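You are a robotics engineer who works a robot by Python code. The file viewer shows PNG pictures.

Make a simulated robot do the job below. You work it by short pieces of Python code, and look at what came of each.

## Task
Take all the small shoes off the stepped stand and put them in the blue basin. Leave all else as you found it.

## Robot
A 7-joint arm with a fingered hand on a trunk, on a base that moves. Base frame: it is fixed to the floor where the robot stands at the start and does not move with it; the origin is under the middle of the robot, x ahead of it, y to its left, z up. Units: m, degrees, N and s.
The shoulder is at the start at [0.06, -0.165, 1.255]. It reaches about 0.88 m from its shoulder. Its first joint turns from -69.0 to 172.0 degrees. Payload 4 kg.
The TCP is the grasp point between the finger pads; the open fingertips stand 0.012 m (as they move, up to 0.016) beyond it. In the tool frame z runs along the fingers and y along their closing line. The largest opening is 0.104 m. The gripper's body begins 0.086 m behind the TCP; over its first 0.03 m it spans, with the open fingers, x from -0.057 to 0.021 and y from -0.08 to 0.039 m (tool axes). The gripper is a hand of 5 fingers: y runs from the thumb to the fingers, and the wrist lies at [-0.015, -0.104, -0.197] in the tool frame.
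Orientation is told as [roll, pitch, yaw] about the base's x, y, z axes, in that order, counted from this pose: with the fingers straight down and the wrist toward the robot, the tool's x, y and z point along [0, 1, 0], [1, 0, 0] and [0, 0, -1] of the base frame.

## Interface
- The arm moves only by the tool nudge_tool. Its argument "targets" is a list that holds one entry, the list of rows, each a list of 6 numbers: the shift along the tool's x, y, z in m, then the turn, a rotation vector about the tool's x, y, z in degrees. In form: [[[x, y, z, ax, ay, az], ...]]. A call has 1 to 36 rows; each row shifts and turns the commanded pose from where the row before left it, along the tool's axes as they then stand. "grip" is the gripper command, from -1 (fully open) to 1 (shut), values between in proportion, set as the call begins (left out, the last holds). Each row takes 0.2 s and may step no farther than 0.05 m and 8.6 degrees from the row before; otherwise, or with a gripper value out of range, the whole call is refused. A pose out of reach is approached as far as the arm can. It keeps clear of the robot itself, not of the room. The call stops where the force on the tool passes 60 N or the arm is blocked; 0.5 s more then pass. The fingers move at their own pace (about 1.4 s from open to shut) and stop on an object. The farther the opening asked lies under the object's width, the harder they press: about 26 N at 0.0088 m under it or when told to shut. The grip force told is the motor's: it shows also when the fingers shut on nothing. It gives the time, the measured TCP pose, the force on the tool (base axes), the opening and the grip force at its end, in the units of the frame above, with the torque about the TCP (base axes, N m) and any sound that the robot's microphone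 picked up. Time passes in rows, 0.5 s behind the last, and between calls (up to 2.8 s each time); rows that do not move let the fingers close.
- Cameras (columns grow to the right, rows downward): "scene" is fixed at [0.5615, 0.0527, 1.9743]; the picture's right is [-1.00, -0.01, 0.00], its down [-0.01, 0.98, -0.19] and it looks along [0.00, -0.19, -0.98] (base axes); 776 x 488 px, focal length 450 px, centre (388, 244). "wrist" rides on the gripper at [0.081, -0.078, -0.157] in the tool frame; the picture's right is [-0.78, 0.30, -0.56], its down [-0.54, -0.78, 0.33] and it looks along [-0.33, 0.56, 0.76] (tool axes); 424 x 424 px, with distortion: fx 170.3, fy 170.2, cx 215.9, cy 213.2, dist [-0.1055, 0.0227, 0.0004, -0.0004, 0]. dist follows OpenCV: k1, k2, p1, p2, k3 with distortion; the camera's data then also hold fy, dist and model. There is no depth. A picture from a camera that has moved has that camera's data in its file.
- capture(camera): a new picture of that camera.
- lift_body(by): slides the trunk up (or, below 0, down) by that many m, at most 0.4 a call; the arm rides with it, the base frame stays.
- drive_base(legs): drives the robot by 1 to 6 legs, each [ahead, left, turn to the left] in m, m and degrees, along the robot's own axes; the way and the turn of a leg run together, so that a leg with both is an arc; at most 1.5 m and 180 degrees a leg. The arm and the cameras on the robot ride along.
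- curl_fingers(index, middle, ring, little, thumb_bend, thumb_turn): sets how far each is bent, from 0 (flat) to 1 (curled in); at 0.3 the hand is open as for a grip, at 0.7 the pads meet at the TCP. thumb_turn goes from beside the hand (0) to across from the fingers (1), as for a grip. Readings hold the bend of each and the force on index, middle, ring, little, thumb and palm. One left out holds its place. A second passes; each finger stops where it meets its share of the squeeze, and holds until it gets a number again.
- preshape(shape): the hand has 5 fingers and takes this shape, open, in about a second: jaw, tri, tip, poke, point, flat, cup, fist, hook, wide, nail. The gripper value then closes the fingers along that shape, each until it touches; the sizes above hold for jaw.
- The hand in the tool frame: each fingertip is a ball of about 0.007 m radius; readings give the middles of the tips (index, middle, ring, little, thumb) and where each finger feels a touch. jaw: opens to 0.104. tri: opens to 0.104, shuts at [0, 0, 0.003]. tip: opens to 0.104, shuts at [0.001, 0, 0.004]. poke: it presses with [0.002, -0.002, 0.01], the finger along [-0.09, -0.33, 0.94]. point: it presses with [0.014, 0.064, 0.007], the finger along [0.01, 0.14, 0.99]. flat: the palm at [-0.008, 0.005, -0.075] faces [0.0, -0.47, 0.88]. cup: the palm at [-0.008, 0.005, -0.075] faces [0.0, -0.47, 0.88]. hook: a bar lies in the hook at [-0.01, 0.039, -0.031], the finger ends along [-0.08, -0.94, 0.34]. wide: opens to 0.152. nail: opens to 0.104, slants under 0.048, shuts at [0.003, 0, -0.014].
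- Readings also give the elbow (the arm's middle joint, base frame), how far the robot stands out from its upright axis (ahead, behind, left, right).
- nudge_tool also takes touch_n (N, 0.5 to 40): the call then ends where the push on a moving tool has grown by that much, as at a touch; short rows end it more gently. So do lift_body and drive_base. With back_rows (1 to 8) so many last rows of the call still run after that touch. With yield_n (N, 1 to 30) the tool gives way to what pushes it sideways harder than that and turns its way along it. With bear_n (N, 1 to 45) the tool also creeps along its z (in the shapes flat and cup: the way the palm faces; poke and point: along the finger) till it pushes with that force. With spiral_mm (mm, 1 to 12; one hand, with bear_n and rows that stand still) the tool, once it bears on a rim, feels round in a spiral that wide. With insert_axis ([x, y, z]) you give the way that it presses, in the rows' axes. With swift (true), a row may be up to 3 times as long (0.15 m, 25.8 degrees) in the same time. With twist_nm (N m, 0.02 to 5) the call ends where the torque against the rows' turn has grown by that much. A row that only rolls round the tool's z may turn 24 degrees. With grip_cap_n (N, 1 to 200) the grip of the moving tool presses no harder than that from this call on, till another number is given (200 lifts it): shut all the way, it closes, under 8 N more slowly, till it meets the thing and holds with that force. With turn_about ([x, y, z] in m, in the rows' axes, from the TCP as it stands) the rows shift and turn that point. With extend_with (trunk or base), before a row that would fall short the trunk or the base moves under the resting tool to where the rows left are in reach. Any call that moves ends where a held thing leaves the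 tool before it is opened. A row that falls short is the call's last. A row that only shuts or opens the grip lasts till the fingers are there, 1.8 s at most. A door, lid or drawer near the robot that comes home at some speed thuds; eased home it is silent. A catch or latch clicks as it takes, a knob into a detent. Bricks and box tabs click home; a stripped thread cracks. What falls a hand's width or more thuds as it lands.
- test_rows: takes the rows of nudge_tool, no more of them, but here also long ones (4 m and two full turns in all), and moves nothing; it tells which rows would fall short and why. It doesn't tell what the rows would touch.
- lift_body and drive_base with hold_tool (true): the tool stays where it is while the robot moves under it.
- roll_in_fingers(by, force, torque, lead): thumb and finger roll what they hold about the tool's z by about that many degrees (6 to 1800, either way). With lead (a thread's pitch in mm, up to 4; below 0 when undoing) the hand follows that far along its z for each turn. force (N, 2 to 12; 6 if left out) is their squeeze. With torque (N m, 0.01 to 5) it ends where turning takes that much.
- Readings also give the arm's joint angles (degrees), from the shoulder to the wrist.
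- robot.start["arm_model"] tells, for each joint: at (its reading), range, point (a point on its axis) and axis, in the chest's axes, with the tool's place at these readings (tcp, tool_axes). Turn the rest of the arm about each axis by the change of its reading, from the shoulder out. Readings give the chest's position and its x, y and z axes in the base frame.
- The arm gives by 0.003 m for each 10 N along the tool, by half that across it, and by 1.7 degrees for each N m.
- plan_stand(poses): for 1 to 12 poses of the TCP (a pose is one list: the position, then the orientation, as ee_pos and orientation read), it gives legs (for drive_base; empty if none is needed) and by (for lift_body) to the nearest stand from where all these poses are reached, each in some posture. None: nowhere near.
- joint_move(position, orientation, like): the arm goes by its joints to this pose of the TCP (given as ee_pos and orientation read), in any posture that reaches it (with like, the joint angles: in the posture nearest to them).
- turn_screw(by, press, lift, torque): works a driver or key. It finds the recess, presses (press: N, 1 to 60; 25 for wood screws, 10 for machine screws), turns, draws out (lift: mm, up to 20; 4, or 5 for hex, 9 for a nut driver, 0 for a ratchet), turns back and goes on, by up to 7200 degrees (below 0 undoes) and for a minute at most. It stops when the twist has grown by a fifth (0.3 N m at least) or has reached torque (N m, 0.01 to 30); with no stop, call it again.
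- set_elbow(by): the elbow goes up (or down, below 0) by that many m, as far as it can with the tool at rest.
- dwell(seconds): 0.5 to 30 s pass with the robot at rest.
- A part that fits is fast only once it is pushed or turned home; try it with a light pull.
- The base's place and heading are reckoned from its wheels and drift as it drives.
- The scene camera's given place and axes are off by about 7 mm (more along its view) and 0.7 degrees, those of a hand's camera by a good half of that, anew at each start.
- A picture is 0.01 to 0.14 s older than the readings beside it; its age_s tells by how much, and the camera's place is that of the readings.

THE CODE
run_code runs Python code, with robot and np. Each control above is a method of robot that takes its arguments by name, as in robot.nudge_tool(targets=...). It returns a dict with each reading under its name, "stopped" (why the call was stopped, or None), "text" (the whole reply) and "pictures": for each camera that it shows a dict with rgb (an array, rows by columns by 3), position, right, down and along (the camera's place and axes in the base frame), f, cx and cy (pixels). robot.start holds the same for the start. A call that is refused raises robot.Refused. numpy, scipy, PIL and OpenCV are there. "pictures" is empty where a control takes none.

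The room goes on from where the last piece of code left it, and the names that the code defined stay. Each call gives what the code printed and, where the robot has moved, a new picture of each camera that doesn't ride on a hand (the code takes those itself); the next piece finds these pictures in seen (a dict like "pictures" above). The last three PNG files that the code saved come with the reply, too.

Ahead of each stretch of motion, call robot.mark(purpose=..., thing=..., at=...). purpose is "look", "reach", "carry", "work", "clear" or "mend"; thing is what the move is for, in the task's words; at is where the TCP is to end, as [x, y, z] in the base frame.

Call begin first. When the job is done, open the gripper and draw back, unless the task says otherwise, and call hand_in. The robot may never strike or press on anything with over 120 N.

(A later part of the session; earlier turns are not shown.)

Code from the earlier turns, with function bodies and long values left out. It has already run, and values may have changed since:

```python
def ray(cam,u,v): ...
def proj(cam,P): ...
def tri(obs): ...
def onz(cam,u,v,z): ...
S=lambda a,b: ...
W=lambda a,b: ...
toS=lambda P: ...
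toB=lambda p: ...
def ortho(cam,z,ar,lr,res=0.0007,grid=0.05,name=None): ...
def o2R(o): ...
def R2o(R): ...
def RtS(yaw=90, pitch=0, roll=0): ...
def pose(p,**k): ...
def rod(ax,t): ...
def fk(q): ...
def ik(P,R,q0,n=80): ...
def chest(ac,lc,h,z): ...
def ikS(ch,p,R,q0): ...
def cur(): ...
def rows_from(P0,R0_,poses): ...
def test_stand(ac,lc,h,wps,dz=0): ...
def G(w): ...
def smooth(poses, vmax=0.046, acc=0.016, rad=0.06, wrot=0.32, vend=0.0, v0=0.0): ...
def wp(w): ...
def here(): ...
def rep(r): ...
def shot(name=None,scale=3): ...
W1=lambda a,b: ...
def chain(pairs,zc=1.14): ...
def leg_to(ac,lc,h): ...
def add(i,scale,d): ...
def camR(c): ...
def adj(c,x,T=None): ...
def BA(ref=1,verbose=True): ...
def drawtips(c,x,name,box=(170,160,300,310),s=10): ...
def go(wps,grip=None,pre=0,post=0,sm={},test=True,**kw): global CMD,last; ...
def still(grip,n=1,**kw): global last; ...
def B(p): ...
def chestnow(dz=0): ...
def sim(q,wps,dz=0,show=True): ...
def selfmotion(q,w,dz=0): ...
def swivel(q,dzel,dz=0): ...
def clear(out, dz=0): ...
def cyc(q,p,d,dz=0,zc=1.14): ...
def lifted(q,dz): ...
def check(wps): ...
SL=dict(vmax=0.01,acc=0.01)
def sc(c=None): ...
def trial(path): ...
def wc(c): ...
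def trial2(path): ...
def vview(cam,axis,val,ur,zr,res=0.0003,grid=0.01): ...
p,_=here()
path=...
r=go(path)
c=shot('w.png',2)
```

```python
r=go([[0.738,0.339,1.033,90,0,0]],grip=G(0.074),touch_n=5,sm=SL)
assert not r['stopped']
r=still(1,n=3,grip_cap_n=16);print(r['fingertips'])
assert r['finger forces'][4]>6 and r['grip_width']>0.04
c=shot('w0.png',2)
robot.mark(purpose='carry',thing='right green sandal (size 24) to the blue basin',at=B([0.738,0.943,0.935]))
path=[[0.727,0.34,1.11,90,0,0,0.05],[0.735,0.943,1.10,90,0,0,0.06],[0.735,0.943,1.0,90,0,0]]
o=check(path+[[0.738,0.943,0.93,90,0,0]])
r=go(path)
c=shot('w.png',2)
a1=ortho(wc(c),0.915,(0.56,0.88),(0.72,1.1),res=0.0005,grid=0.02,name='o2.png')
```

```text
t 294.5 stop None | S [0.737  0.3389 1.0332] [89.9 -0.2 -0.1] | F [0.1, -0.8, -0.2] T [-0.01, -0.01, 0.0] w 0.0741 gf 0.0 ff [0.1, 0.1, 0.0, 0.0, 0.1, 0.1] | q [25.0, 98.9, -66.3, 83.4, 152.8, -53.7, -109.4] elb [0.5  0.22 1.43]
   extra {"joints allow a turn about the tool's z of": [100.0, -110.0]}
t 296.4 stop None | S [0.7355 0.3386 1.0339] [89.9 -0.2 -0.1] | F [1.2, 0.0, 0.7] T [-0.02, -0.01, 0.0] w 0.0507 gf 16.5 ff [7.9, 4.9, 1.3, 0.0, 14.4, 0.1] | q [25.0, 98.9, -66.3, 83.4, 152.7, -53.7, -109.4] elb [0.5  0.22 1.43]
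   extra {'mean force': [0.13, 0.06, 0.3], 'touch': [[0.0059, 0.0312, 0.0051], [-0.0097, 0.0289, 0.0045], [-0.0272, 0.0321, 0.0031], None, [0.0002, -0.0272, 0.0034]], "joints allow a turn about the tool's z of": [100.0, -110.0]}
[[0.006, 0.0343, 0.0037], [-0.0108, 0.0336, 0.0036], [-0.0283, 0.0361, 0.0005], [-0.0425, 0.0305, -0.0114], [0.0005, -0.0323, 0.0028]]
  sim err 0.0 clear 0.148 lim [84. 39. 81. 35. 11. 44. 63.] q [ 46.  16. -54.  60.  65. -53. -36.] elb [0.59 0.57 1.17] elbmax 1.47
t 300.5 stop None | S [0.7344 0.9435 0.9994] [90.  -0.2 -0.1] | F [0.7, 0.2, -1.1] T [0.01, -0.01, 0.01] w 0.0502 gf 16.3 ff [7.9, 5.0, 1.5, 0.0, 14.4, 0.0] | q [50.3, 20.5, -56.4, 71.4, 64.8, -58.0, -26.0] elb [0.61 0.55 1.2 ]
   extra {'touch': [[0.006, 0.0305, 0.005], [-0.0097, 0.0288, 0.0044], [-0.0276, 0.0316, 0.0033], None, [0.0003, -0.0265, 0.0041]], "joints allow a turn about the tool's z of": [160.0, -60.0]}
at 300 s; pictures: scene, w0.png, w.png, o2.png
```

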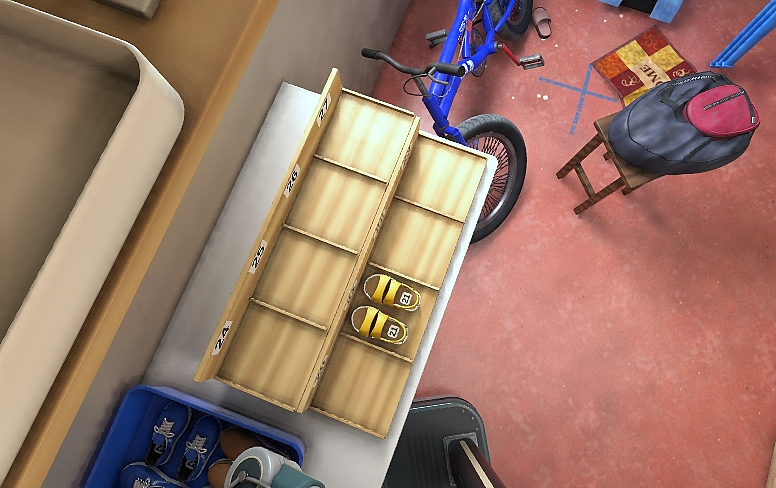

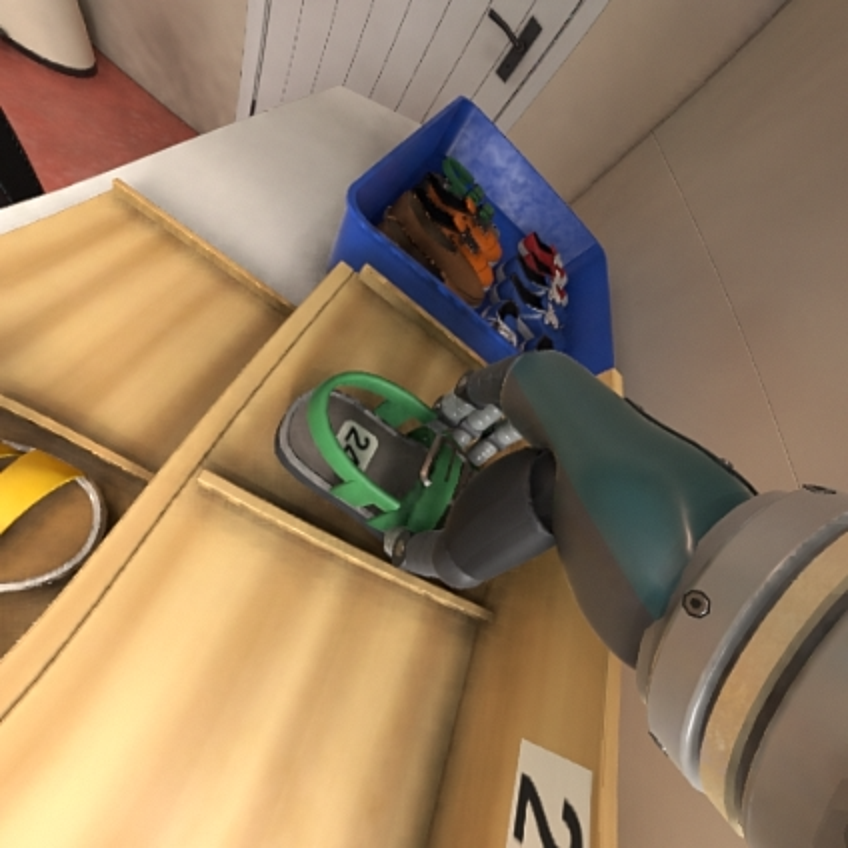

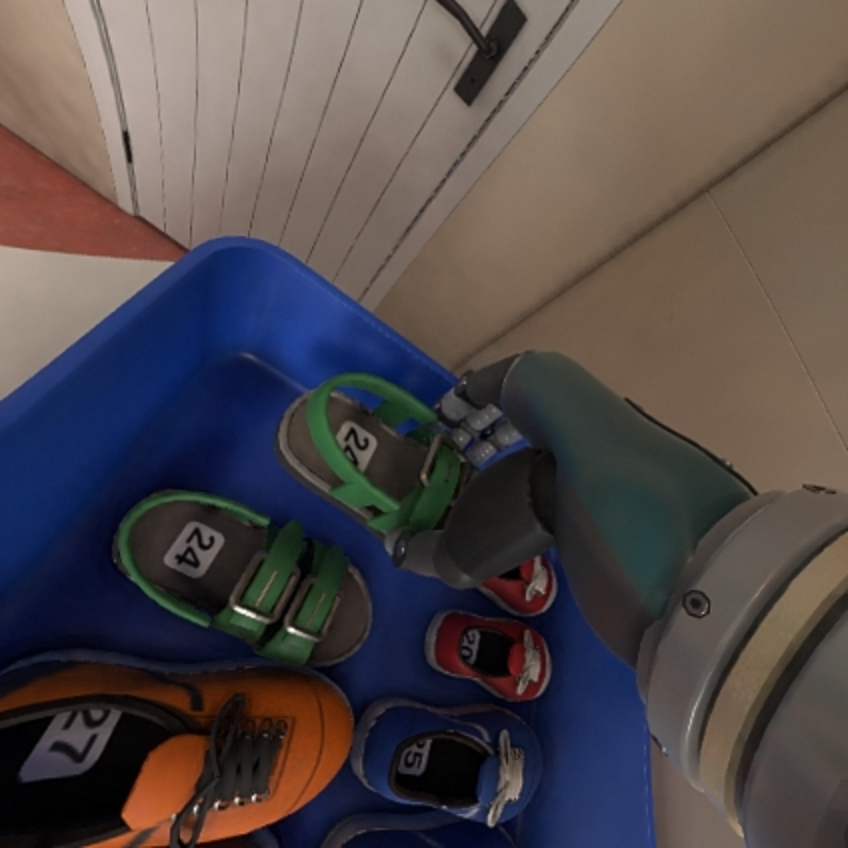

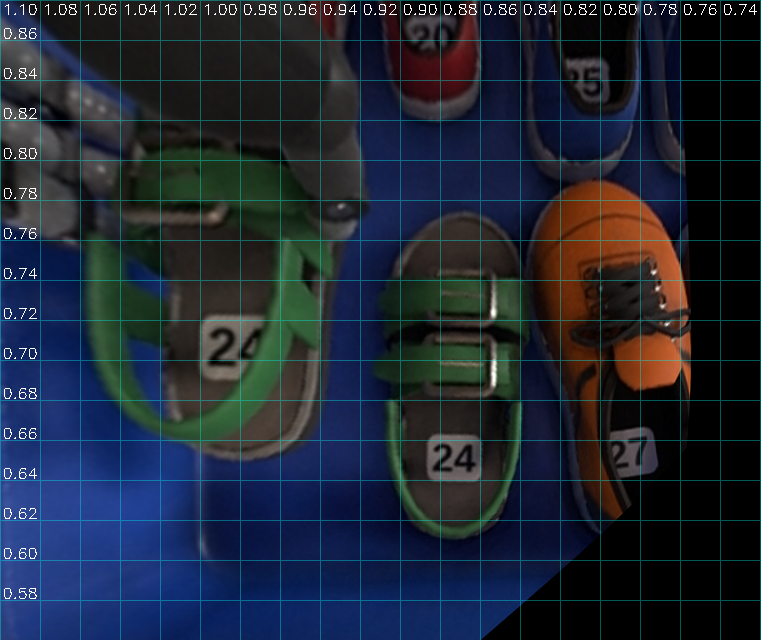

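```python
r=go([[0.739,0.942,0.928,90,0,0]],touch_n=4,sm=SL)
c=shot('w0.png',2)
p,_=here()
assert p[2]<0.947
robot.mark(purpose='clear',thing='right green sandal (size 24)',at=B([p[0],p[1],1.02]))
r=still(G(0.064))
c=shot('w1.png',2)
for am,lm in [(0.70,0.48),(0.68,0.40)]:
    path=[[p[0],p[1]-0.003,1.0,90,0,0,0.02],[p[0],p[1]-0.005,1.085,90,0,0,0.05],[am,lm,1.085,90,0,0,0.1],[0.541,0.248,1.075,90,0,0,0.05],[0.541,0.248,0.99,90,0,0]]
    back=[[0.541,0.248,0.942,90,0,0,0.0],[0.535,0.248,1.09,90,0,0,0.05],[am,lm,1.10,70,0,0,0.1],[0.86,0.92,1.09,0,0,0,0.06],[0.86,0.92,0.97,0,0,0]]
    check(path);check(path+back);trial2(path);trial(path+back)
```

```text
t 304.1 stop stopped in row 8: the force on the tool changed by as much as was asked; the commanded pose now lies on the row's line, as far along as the tool got | S [0.739  0.9431 0.9349] [90.  -0.2 -0. ] | F [0.8, 0.9, -0.3] T [-0.01, -0.03, 0.03] w 0.0502 gf 16.1 ff [8.0, 5.2, 2.0, 0.1, 15.9, 0.1] | q [47.0, 16.9, -56.3, 61.0, 66.0, -51.6, -34.7] elb [0.6  0.57 1.18]
   extra {'touch': [[0.0062, 0.0307, 0.0044], [-0.0099, 0.0291, 0.0051], [-0.0267, 0.0317, 0.003], None, [0.0, -0.0269, 0.0039]], "joints allow a turn about the tool's z of": [140.0, -40.0], 'stopped in row 8': "the force on the tool changed by as much as was asked; the commanded pose now lies on the row's line, as far along as the tool got"}
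t 305.5 stop None | S [0.739  0.9441 0.9338] [90.  -0.2 -0. ] | F [1.9, 4.0, 0.2] T [0.0, 0.0, 0.04] w 0.0681 gf 0.2 ff [0.0, 0.0, 0.0, 0.0, 5.3, 0.0] | q [46.9, 16.9, -56.3, 61.2, 66.0, -51.6, -34.6] elb [0.6  0.57 1.18]
   extra {'mean force': [1.42, 2.54, 1.14], 'touch': [None, None, None, None, [0.0025, -0.0473, 0.006]], "joints allow a turn about the tool's z of": [140.0, -40.0]}
  sim err 0.0 clear 0.138 lim [78. 24. 27. 32.  0. 48. 31.] q [  55.  115. -120.   94.  164.  -50. -141.] elb [0.4  0.19 1.46] elbmax 1.53
  sim err 0.24 clear 0.118 lim [ 0.  0. 19. 24.  0. 48. 30.] q [-66. 147.  17.  95. 164.  14.   5.] elb [0.67 0.5  1.5 ] elbmax 1.58
     real: every row is in reach
   every row is in reach
  sim err 0.0 clear 0.138 lim [78. 24. 27. 31.  0. 48. 31.] q [  55.  115. -120.   94.  164.  -50. -141.] elb [0.4  0.19 1.46] elbmax 1.53
  sim err 0.24 clear 0.118 lim [ 0.  0. 19. 23.  0. 48. 30.] q [-66. 147.  17.  95. 164.  14.   5.] elb [0.67 0.5  1.5 ] elbmax 1.58
     real: every row is in reach
   every row is in reach
at 306 s; pictures: scene, w0.png, w1.png
```

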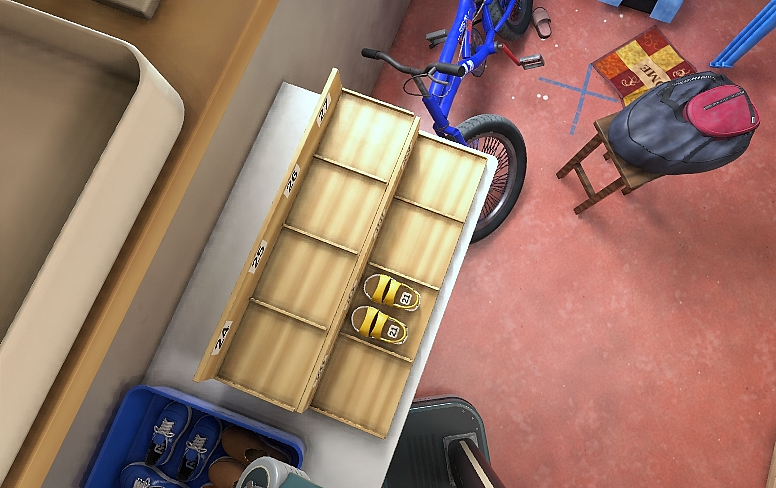

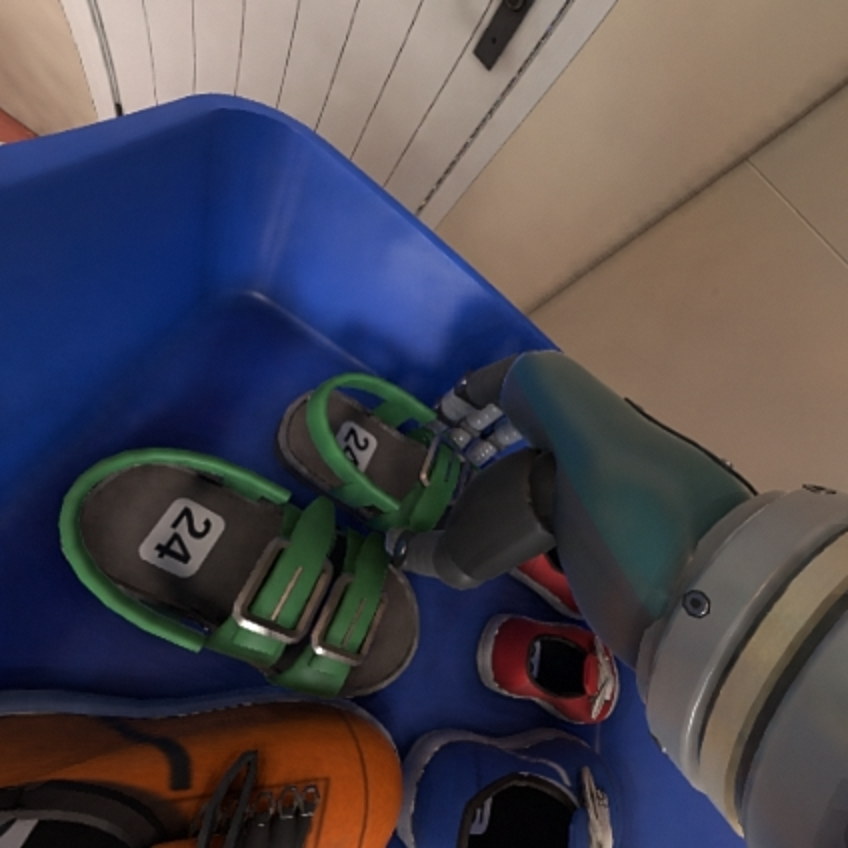

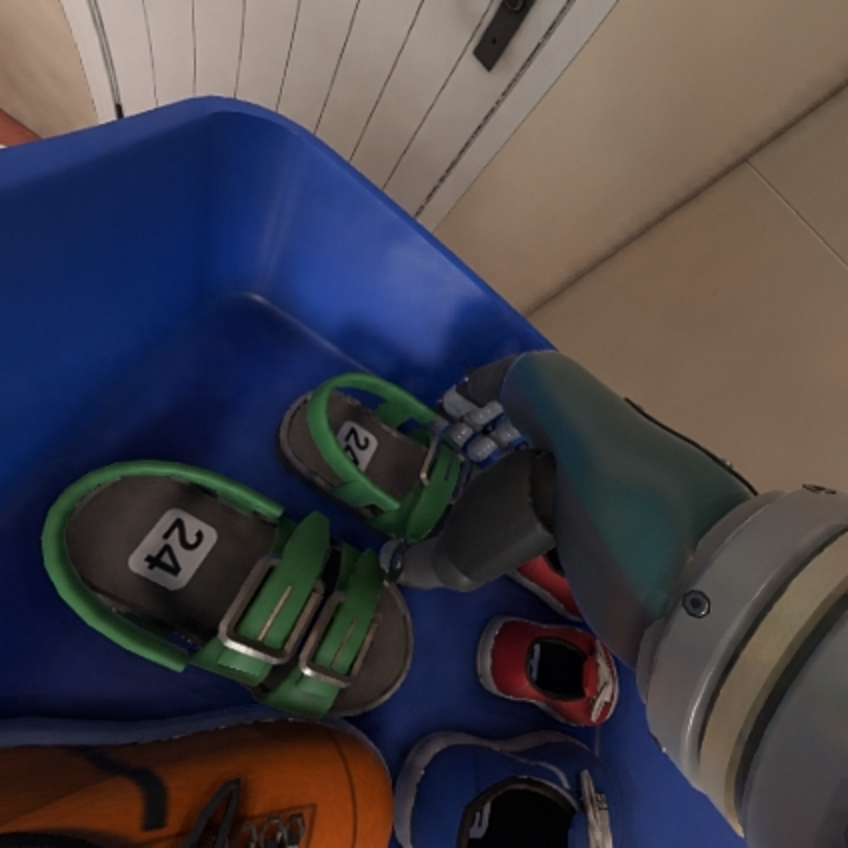

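```python
robot.mark(purpose='reach',thing='left yellow sandal (size 21)',at=B([0.539,0.248,0.943]))
path=[[p[0],p[1]+0.001,1.085,90,0,0,0.05],[0.68,0.45,1.085,90,0,0,0.1],[0.54,0.248,1.07,90,0,0,0.05],[0.54,0.248,0.985,90,0,0]]
r=go(path)
c=shot('w.png',3)
a1=ortho(wc(c),0.93,(0.43,0.63),(0.1,0.34),res=0.0003,grid=0.02,name='o2.png')
```

```text
t 310.7 stop None | S [0.5341 0.2452 0.9847] [89.9  0.1 -0.1] | F [0.6, 0.5, 0.7] T [-0.01, 0.01, 0.0] w 0.0674 gf 0.1 ff [0.0, 0.0, 0.1, 0.0, 0.0, 0.0] | q [73.1, 120.8, -126.5, 95.5, 145.9, -52.3, -127.9] elb [0.35 0.18 1.43]
   extra {"joints allow a turn about the tool's z of": [120.0, -120.0]}
at 311 s; pictures: scene, w.png, o2.png
```

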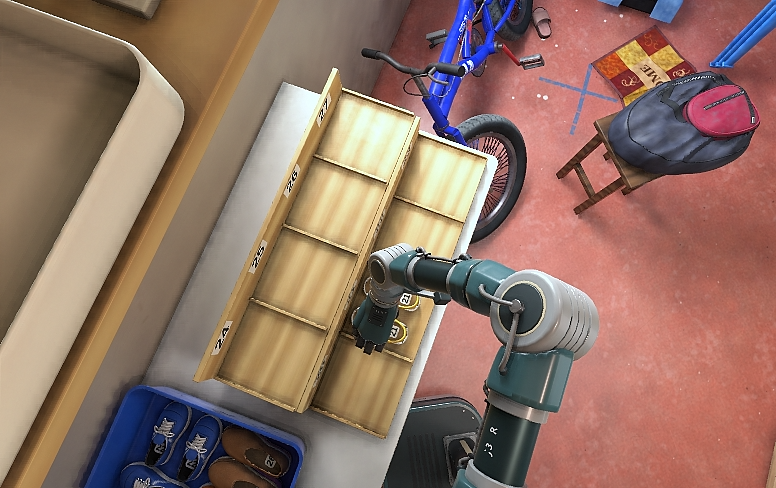

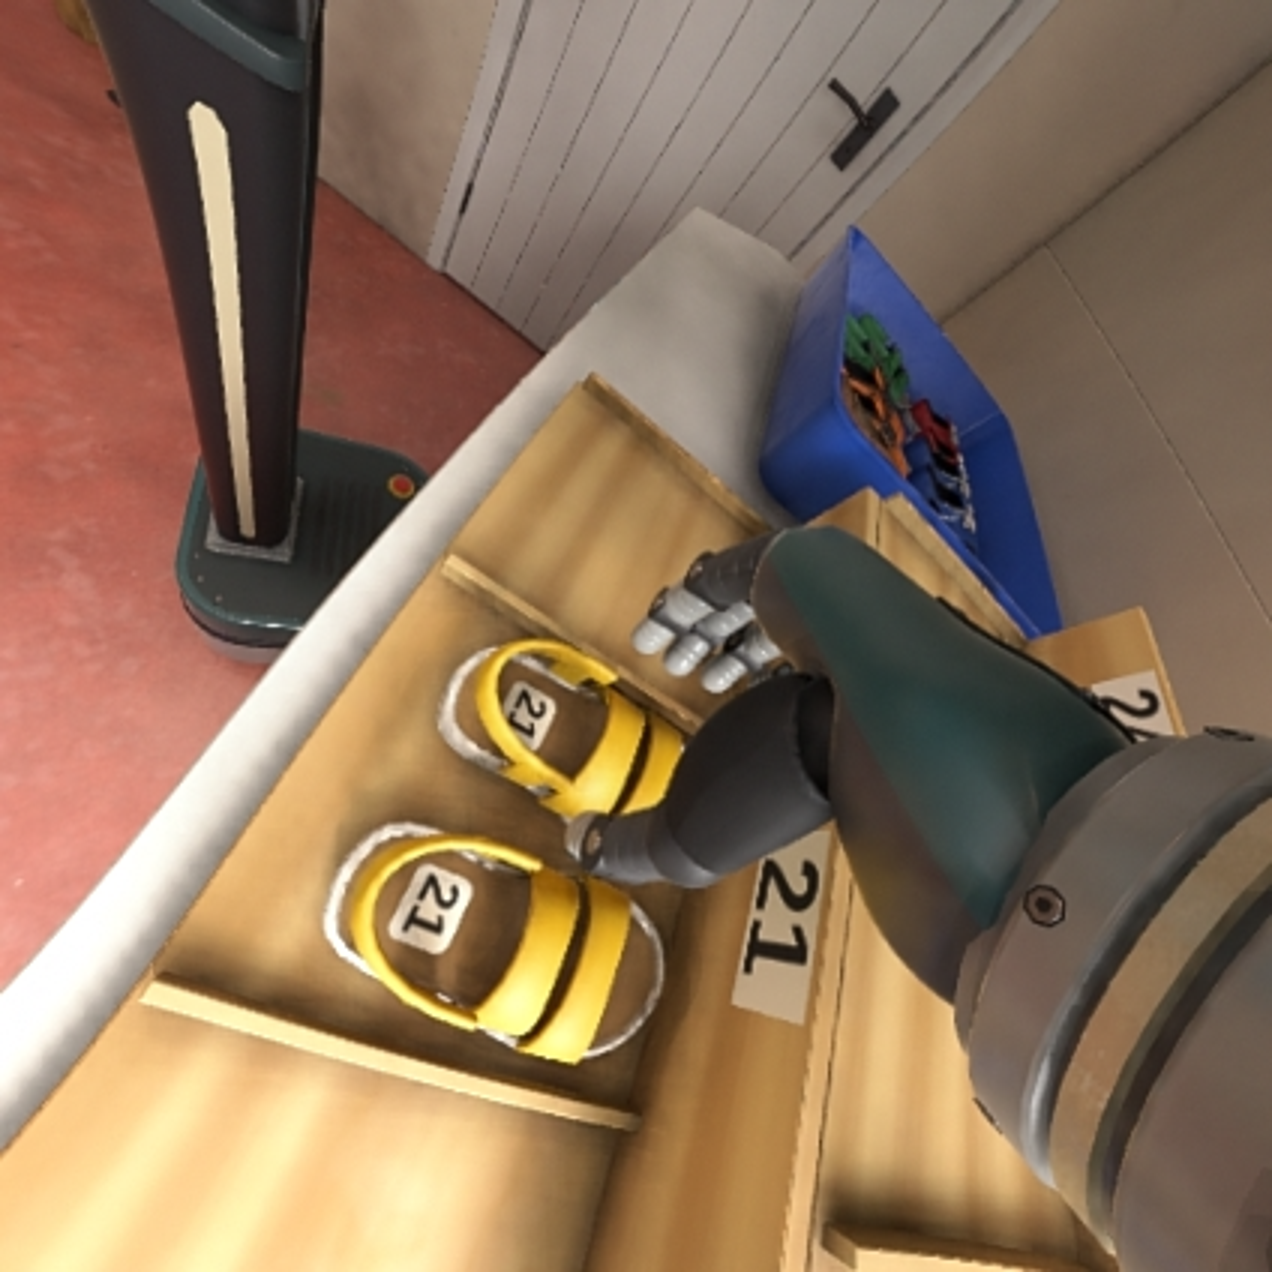

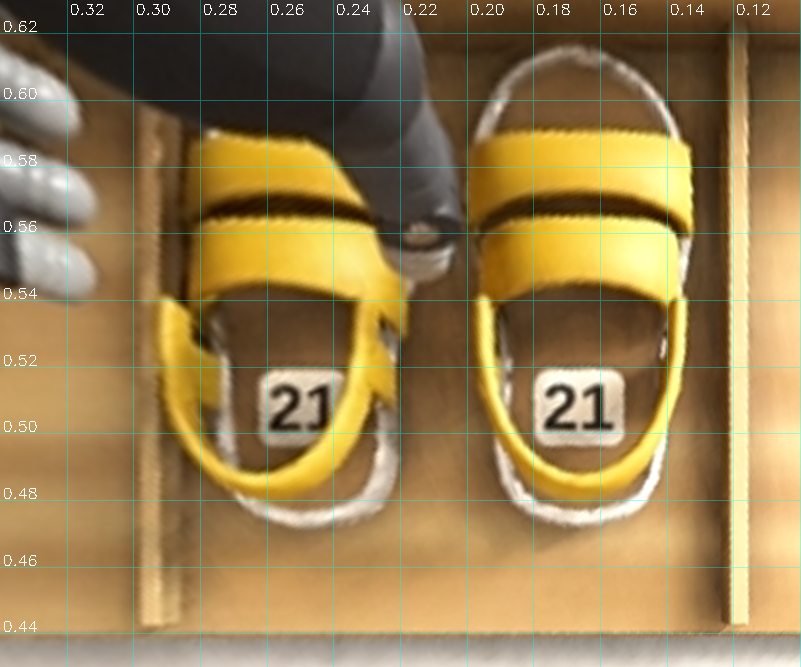

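```python
r=go([[0.54,0.246,0.942,90,0,0]],touch_n=4,sm=SL)
p,_=here()
if p[2]<0.948:
    r=still(1,n=3,grip_cap_n=14);print(r['fingertips'])
c=shot('w1.png',3)
```

```text
(resync [-0.0065 -0.0006 -0.0003] )
t 313.4 stop None | S [0.5434 0.2486 0.9421] [89.9  0.  -0.1] | F [-0.2, 0.6, -0.2] T [0.05, 0.01, 0.01] w 0.0674 gf 0.0 ff [0.0, 0.0, 0.0, 0.1, 0.0, 0.0] | q [81.2, 115.3, -137.7, 89.5, 149.0, -49.5, -131.8] elb [0.38 0.18 1.4 ]
   extra {"joints allow a turn about the tool's z of": [100.0, -120.0]}
t 315.2 stop None | S [0.5431 0.2488 0.9424] [89.9  0.  -0. ] | F [-1.1, 0.7, 1.7] T [0.03, -0.05, 0.02] w 0.0466 gf 14.2 ff [6.4, 6.2, 1.6, 0.1, 13.3, 0.0] | q [81.2, 115.3, -137.7, 89.5, 149.1, -49.6, -131.9] elb [0.38 0.18 1.4 ]
   extra {'mean force': [0.12, 0.14, 0.28], 'touch': [[0.0062, 0.0265, 0.0038], [-0.0114, 0.0265, 0.0085], [-0.0272, 0.0264, 0.0022], None, [0.0006, -0.0301, 0.0041]], "joints allow a turn about the tool's z of": [100.0, -120.0]}
[[0.0061, 0.0301, 0.0037], [-0.0114, 0.0285, 0.0042], [-0.0277, 0.0307, 0.0003], [-0.0423, 0.0242, -0.0122], [0.001, -0.0353, 0.0032]]
at 315 s; pictures: scene, w1.png
```

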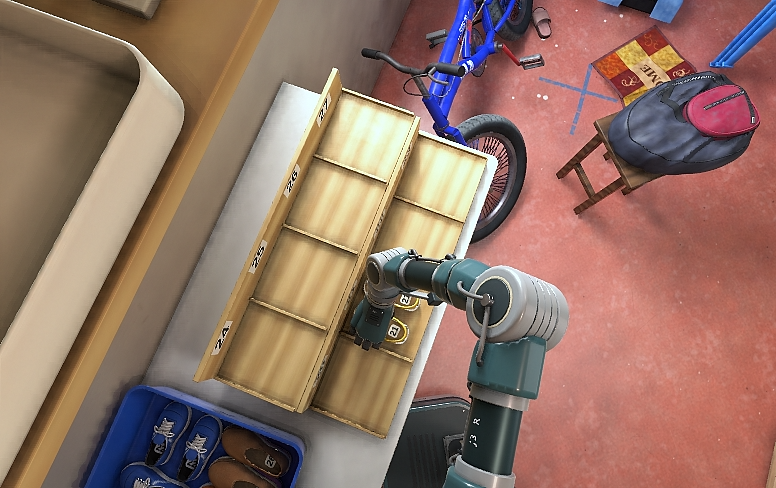

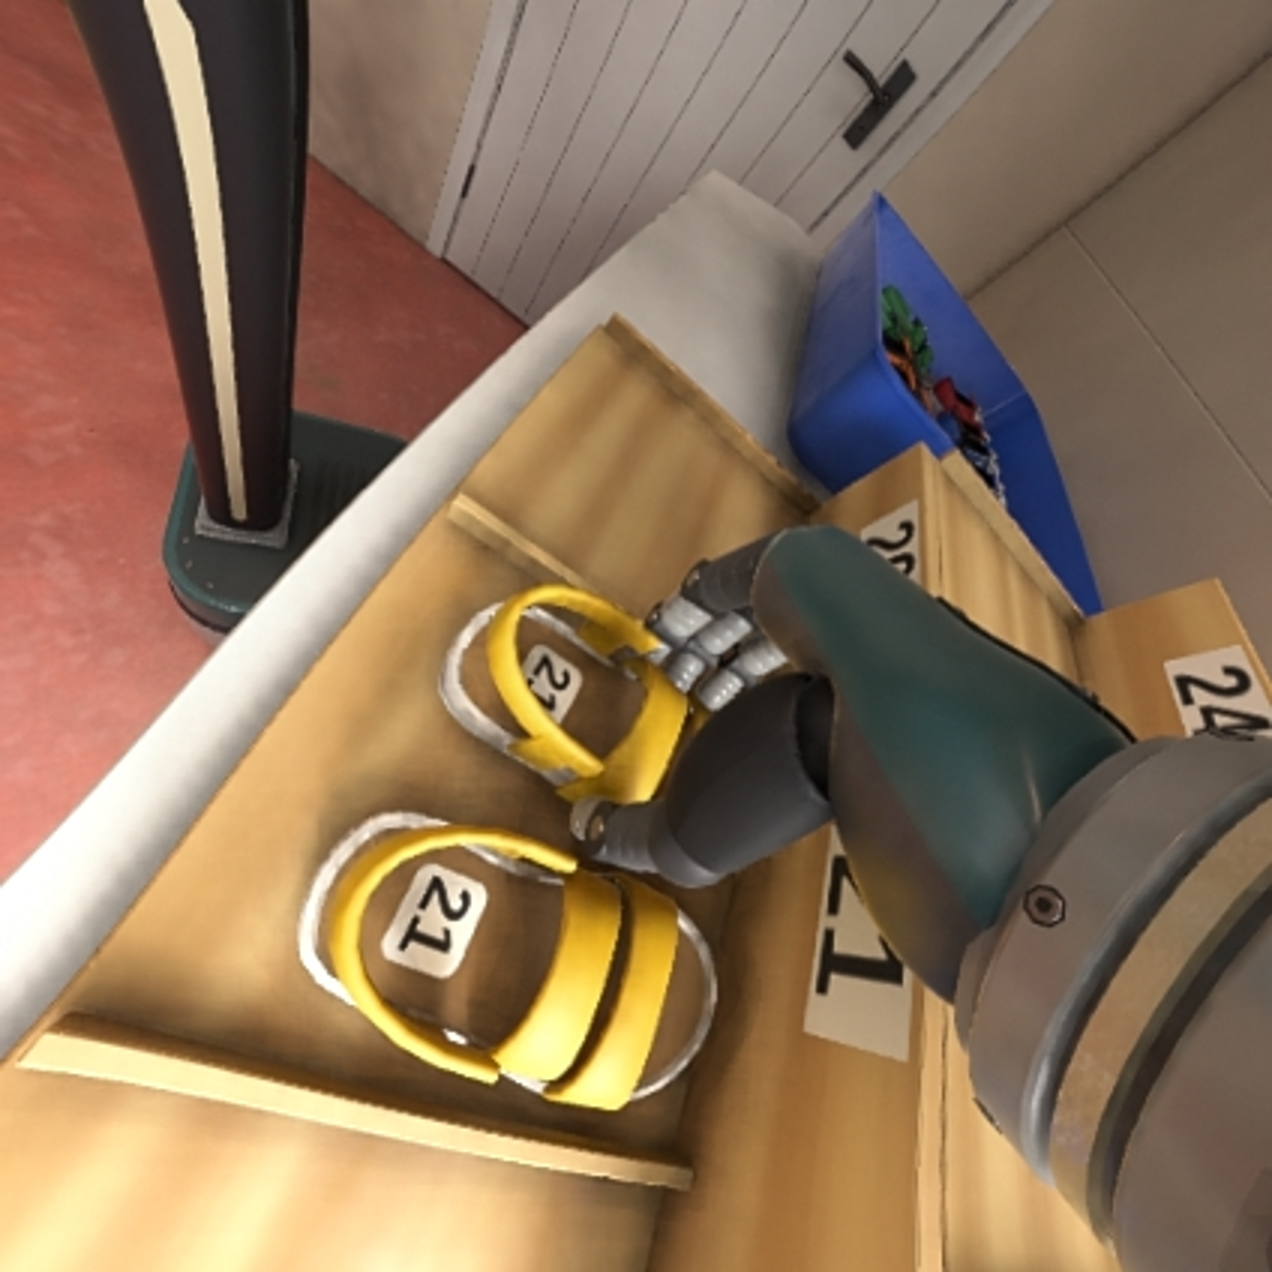

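```python
robot.mark(purpose='carry',thing='left yellow sandal (size 21) to the blue basin',at=B([0.86,0.922,0.975]))
r=go([[0.533,0.248,1.02,90,0,0]],sm=dict(acc=0.012))
c=shot('w1.png',2)
for am,lm,ym in [(0.70,0.45,70),(0.70,0.45,90),(0.70,0.38,80)]:
    back=[[0.535,0.25,1.09,90,0,0,0.04],[am,lm,1.10,ym,0,0,0.1],[0.86,0.92,1.09,0,0,0,0.06],[0.86,0.92,1.02,0,0,0]]
    check(back);trial2(back+[[0.86,0.92,0.965,0,0,0]])
```

```text
t 317.4 stop None | S [0.5369 0.2496 1.0182] [89.9  0.1 -0.1] | F [0.0, -0.6, -0.3] T [0.04, -0.04, 0.02] w 0.0461 gf 14.2 ff [7.0, 5.0, 1.8, 0.1, 13.7, 0.0] | q [70.1, 124.6, -119.4, 99.6, 143.0, -55.0, -123.2] elb [0.33 0.18 1.45]
   extra {'touch': [[0.0066, 0.0263, 0.0038], [-0.0121, 0.0267, 0.0091], [-0.0266, 0.0262, 0.0018], None, [-0.0002, -0.03, 0.0036]], "joints allow a turn about the tool's z of": [120.0, -110.0]}
  sim err 0.0 clear 0.163 lim [99. 18. 31. 25. 21. 30. 50.] q [ 59.  10. -60.  55.  17. -76.  71.] elb [0.62 0.62 1.23] elbmax 1.48
     real: every row is in reach
  sim err 0.0 clear 0.182 lim [101.  18.  31.  30.  21.  35.  50.] q [ 64.  12. -73.  55.  27. -73.  77.] elb [0.63 0.62 1.26] elbmax 1.48
     real: every row is in reach
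  sim err 0.0 clear 0.182 lim [101.  18.  31.  28.  21.  32.  50.] q [ 62.  11. -67.  55.  22. -75.  74.] elb [0.62 0.62 1.25] elbmax 1.48
     real: every row is in reach
at 317 s; pictures: scene, w1.png
```

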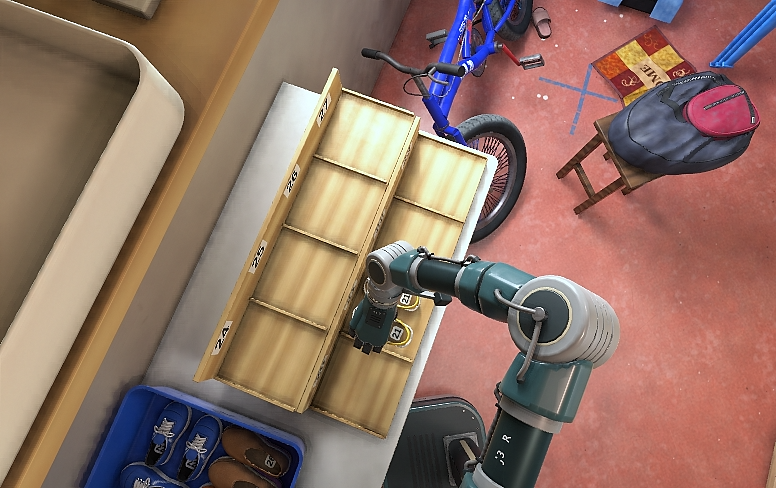

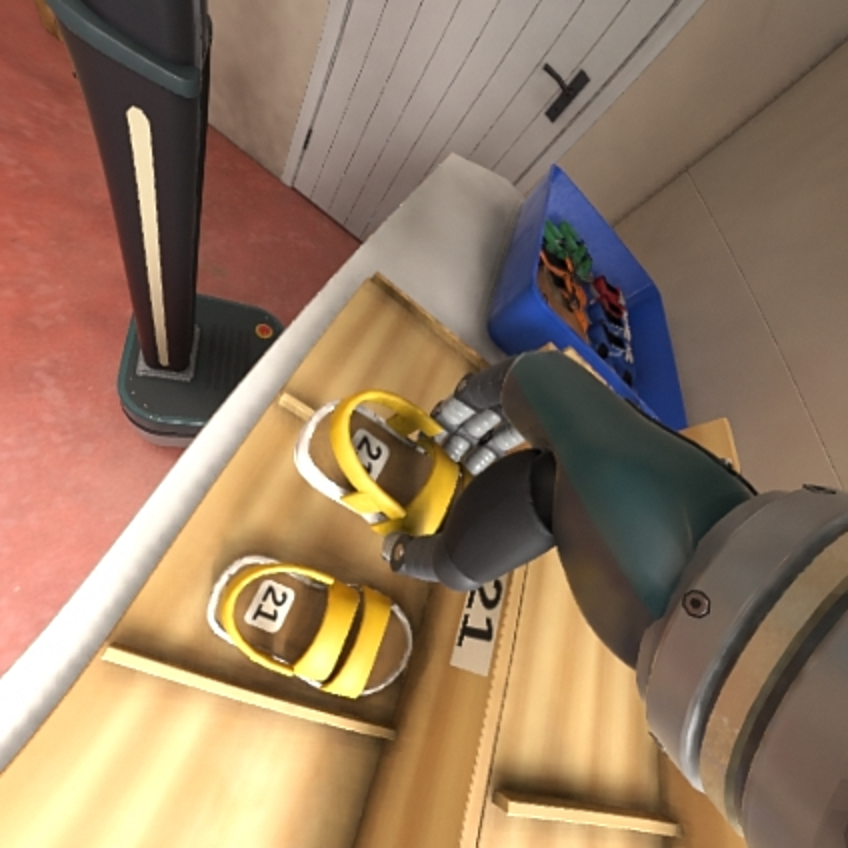

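```python
back=[[0.535,0.25,1.09,90,0,0,0.04],[0.69,0.45,1.10,85,0,0,0.1],[0.86,0.922,1.09,0,0,0,0.06],[0.86,0.922,1.02,0,0,0]]
r=go(back)
c=shot('w.png',2)
a1=ortho(wc(c),0.945,(0.72,1.0),(0.72,1.1),res=0.0005,grid=0.02,name='o2.png')
```

```text
t 322.7 stop None | S [0.8614 0.9244 1.021 ] [ 0.4 -0.1  0.1] | F [-0.1, -1.1, 0.2] T [-0.03, -0.01, 0.01] w 0.0444 gf 14.4 ff [7.8, 3.6, 1.2, 0.0, 12.7, 0.0] | q [63.3, 12.4, -70.9, 56.6, 25.2, -74.4, 76.3] elb [0.63 0.62 1.25]
   extra {'touch': [[0.006, 0.0262, 0.0046], [-0.0119, 0.0252, 0.0071], [-0.0267, 0.0257, 0.0023], None, [0.0002, -0.0294, 0.0036]], "joints allow a turn about the tool's z of": [30.0, -90.0]}
at 323 s; pictures: scene, w.png, o2.png
```

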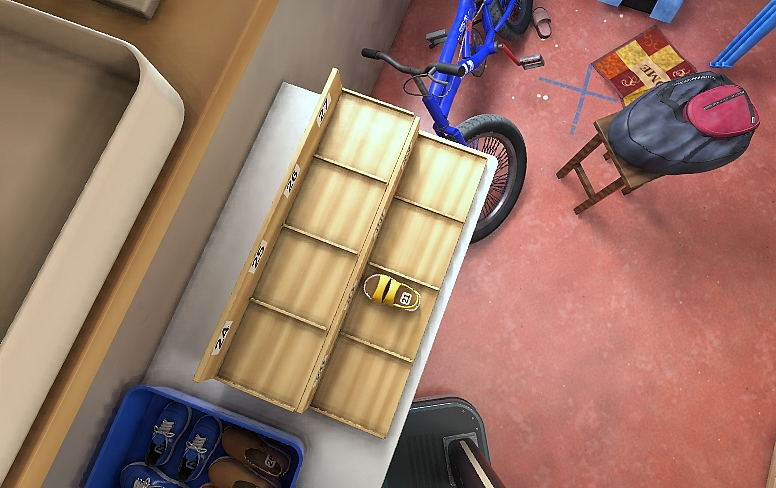

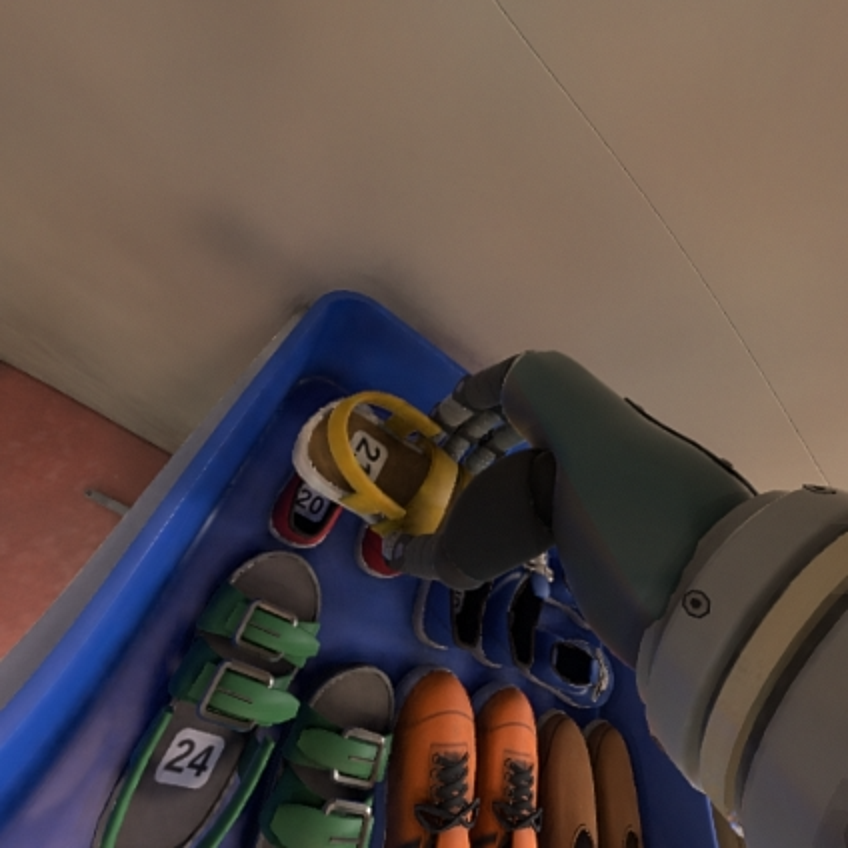

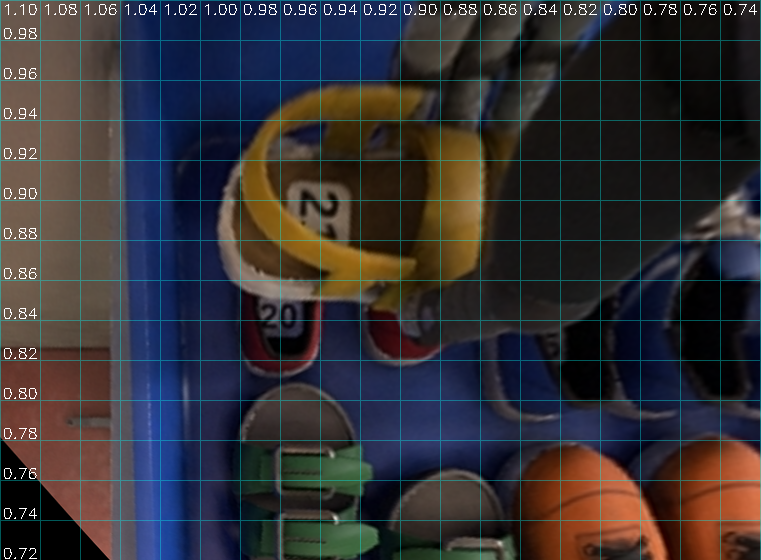

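```python
r=go([[0.857,0.923,0.958,0,0,0]],touch_n=3,sm=SL)
c=shot('w0.png',2)
p,_=here()
assert p[2]<0.985
robot.mark(purpose='clear',thing='left yellow sandal (size 21)',at=B([p[0],p[1],1.05]))
r=still(G(0.068))
c=shot('w1.png',2)
```

```text
t 325.7 stop stopped in row 7: the force on the tool changed by as much as was asked; the commanded pose now lies on the row's line, as far along as the tool got | S [0.86   0.9262 0.9702] [-0.2 -0.   0.1] | F [-0.2, 0.5, 0.5] T [-0.03, 0.06, 0.03] w 0.0444 gf 13.9 ff [7.4, 4.0, 1.2, 0.0, 13.0, 0.0] | q [60.1, 8.7, -71.2, 48.0, 22.3, -67.8, 77.3] elb [0.61 0.63 1.24]
   extra {'touch': [[0.006, 0.0247, 0.0045], [-0.0129, 0.0247, 0.009], [-0.0261, 0.0254, 0.0032], None, [0.0006, -0.0305, 0.0041]], "joints allow a turn about the tool's z of": [20.0, -80.0], 'stopped in row 7': "the force on the tool changed by as much as was asked; the commanded pose now lies on the row's line, as far along as the tool got"}
t 327.2 stop None | S [0.8601 0.9239 0.9694] [-0.2 -0.   0.1] | F [-0.4, -0.6, 0.3] T [0.01, -0.01, 0.01] w 0.0697 gf 0.0 ff [0.0, 0.1, 0.0, 0.1, 0.1, 0.0] | q [60.0, 8.7, -71.2, 48.1, 22.3, -67.8, 77.3] elb [0.61 0.63 1.23]
   extra {'mean force': [-0.02, 0.15, 0.11], "joints allow a turn about the tool's z of": [20.0, -80.0]}
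at 327 s; pictures: scene, w0.png, w1.png
```

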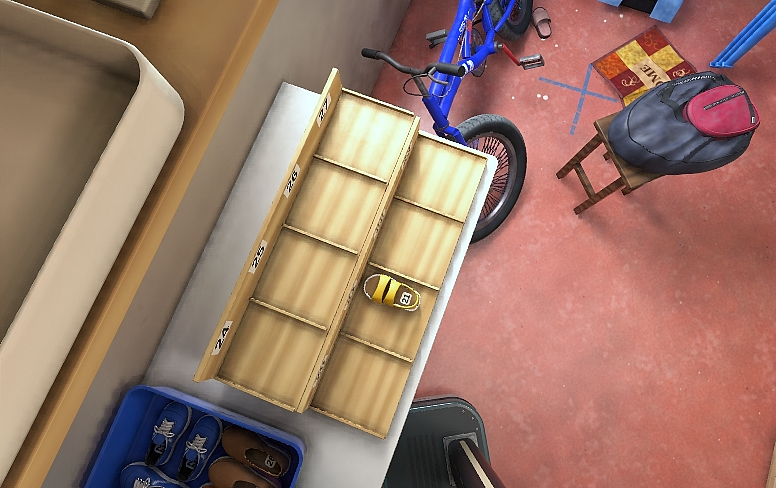

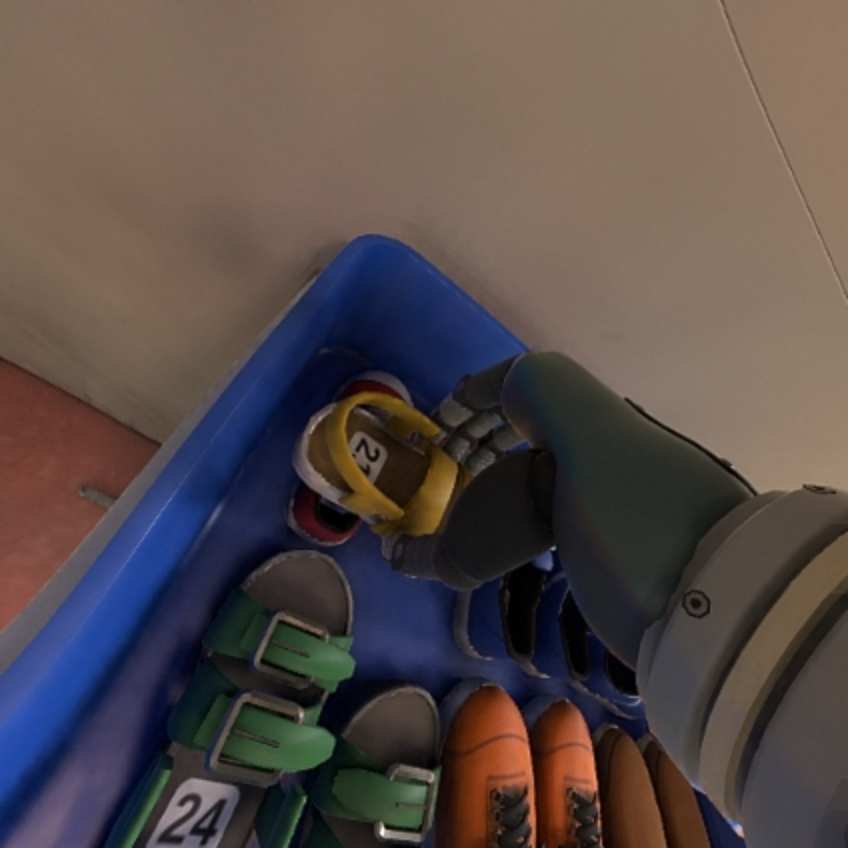

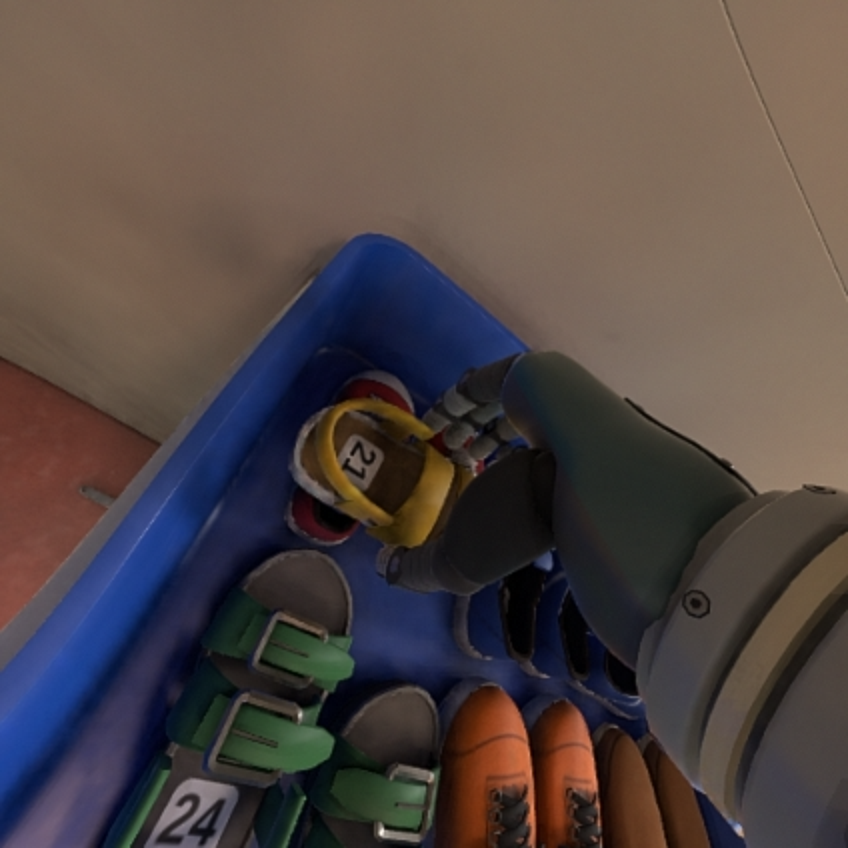

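```python
robot.mark(purpose='reach',thing='right yellow sandal (size 21)',at=B([0.539,0.167,0.942]))
path=[[p[0]-0.002,p[1],1.085,0,0,0,0.05],[0.68,0.45,1.085,80,0,0,0.1],[0.54,0.167,1.07,90,0,0,0.05],[0.54,0.167,0.985,90,0,0]]
check(path+[[0.54,0.167,0.942,90,0,0]])
r=go(path)
c=shot('w.png',2)
a1=ortho(wc(c),0.93,(0.43,0.63),(0.08,0.3),res=0.0004,grid=0.02,name='o2.png')
```

```text
sim err 0.0 clear 0.104 lim [81. 22.  0. 25.  7. 33. 28.] q [  89.  113. -147.   69.  156.  -64. -144.] elb [0.39 0.19 1.39] elbmax 1.48
t 333.2 stop None | S [0.5433 0.1627 0.9852] [89.9 -0.2 -0. ] | F [0.3, -0.2, -0.6] T [0.0, -0.01, 0.06] w 0.0704 gf 0.1 ff [0.0, 0.0, 0.1, 0.0, 0.0, 0.0] | q [87.7, 122.2, -130.7, 76.8, 140.2, -68.8, -131.4] elb [0.34 0.17 1.39]
   extra {"joints allow a turn about the tool's z of": [130.0, -80.0]}
at 333 s; pictures: scene, w.png, o2.png
```

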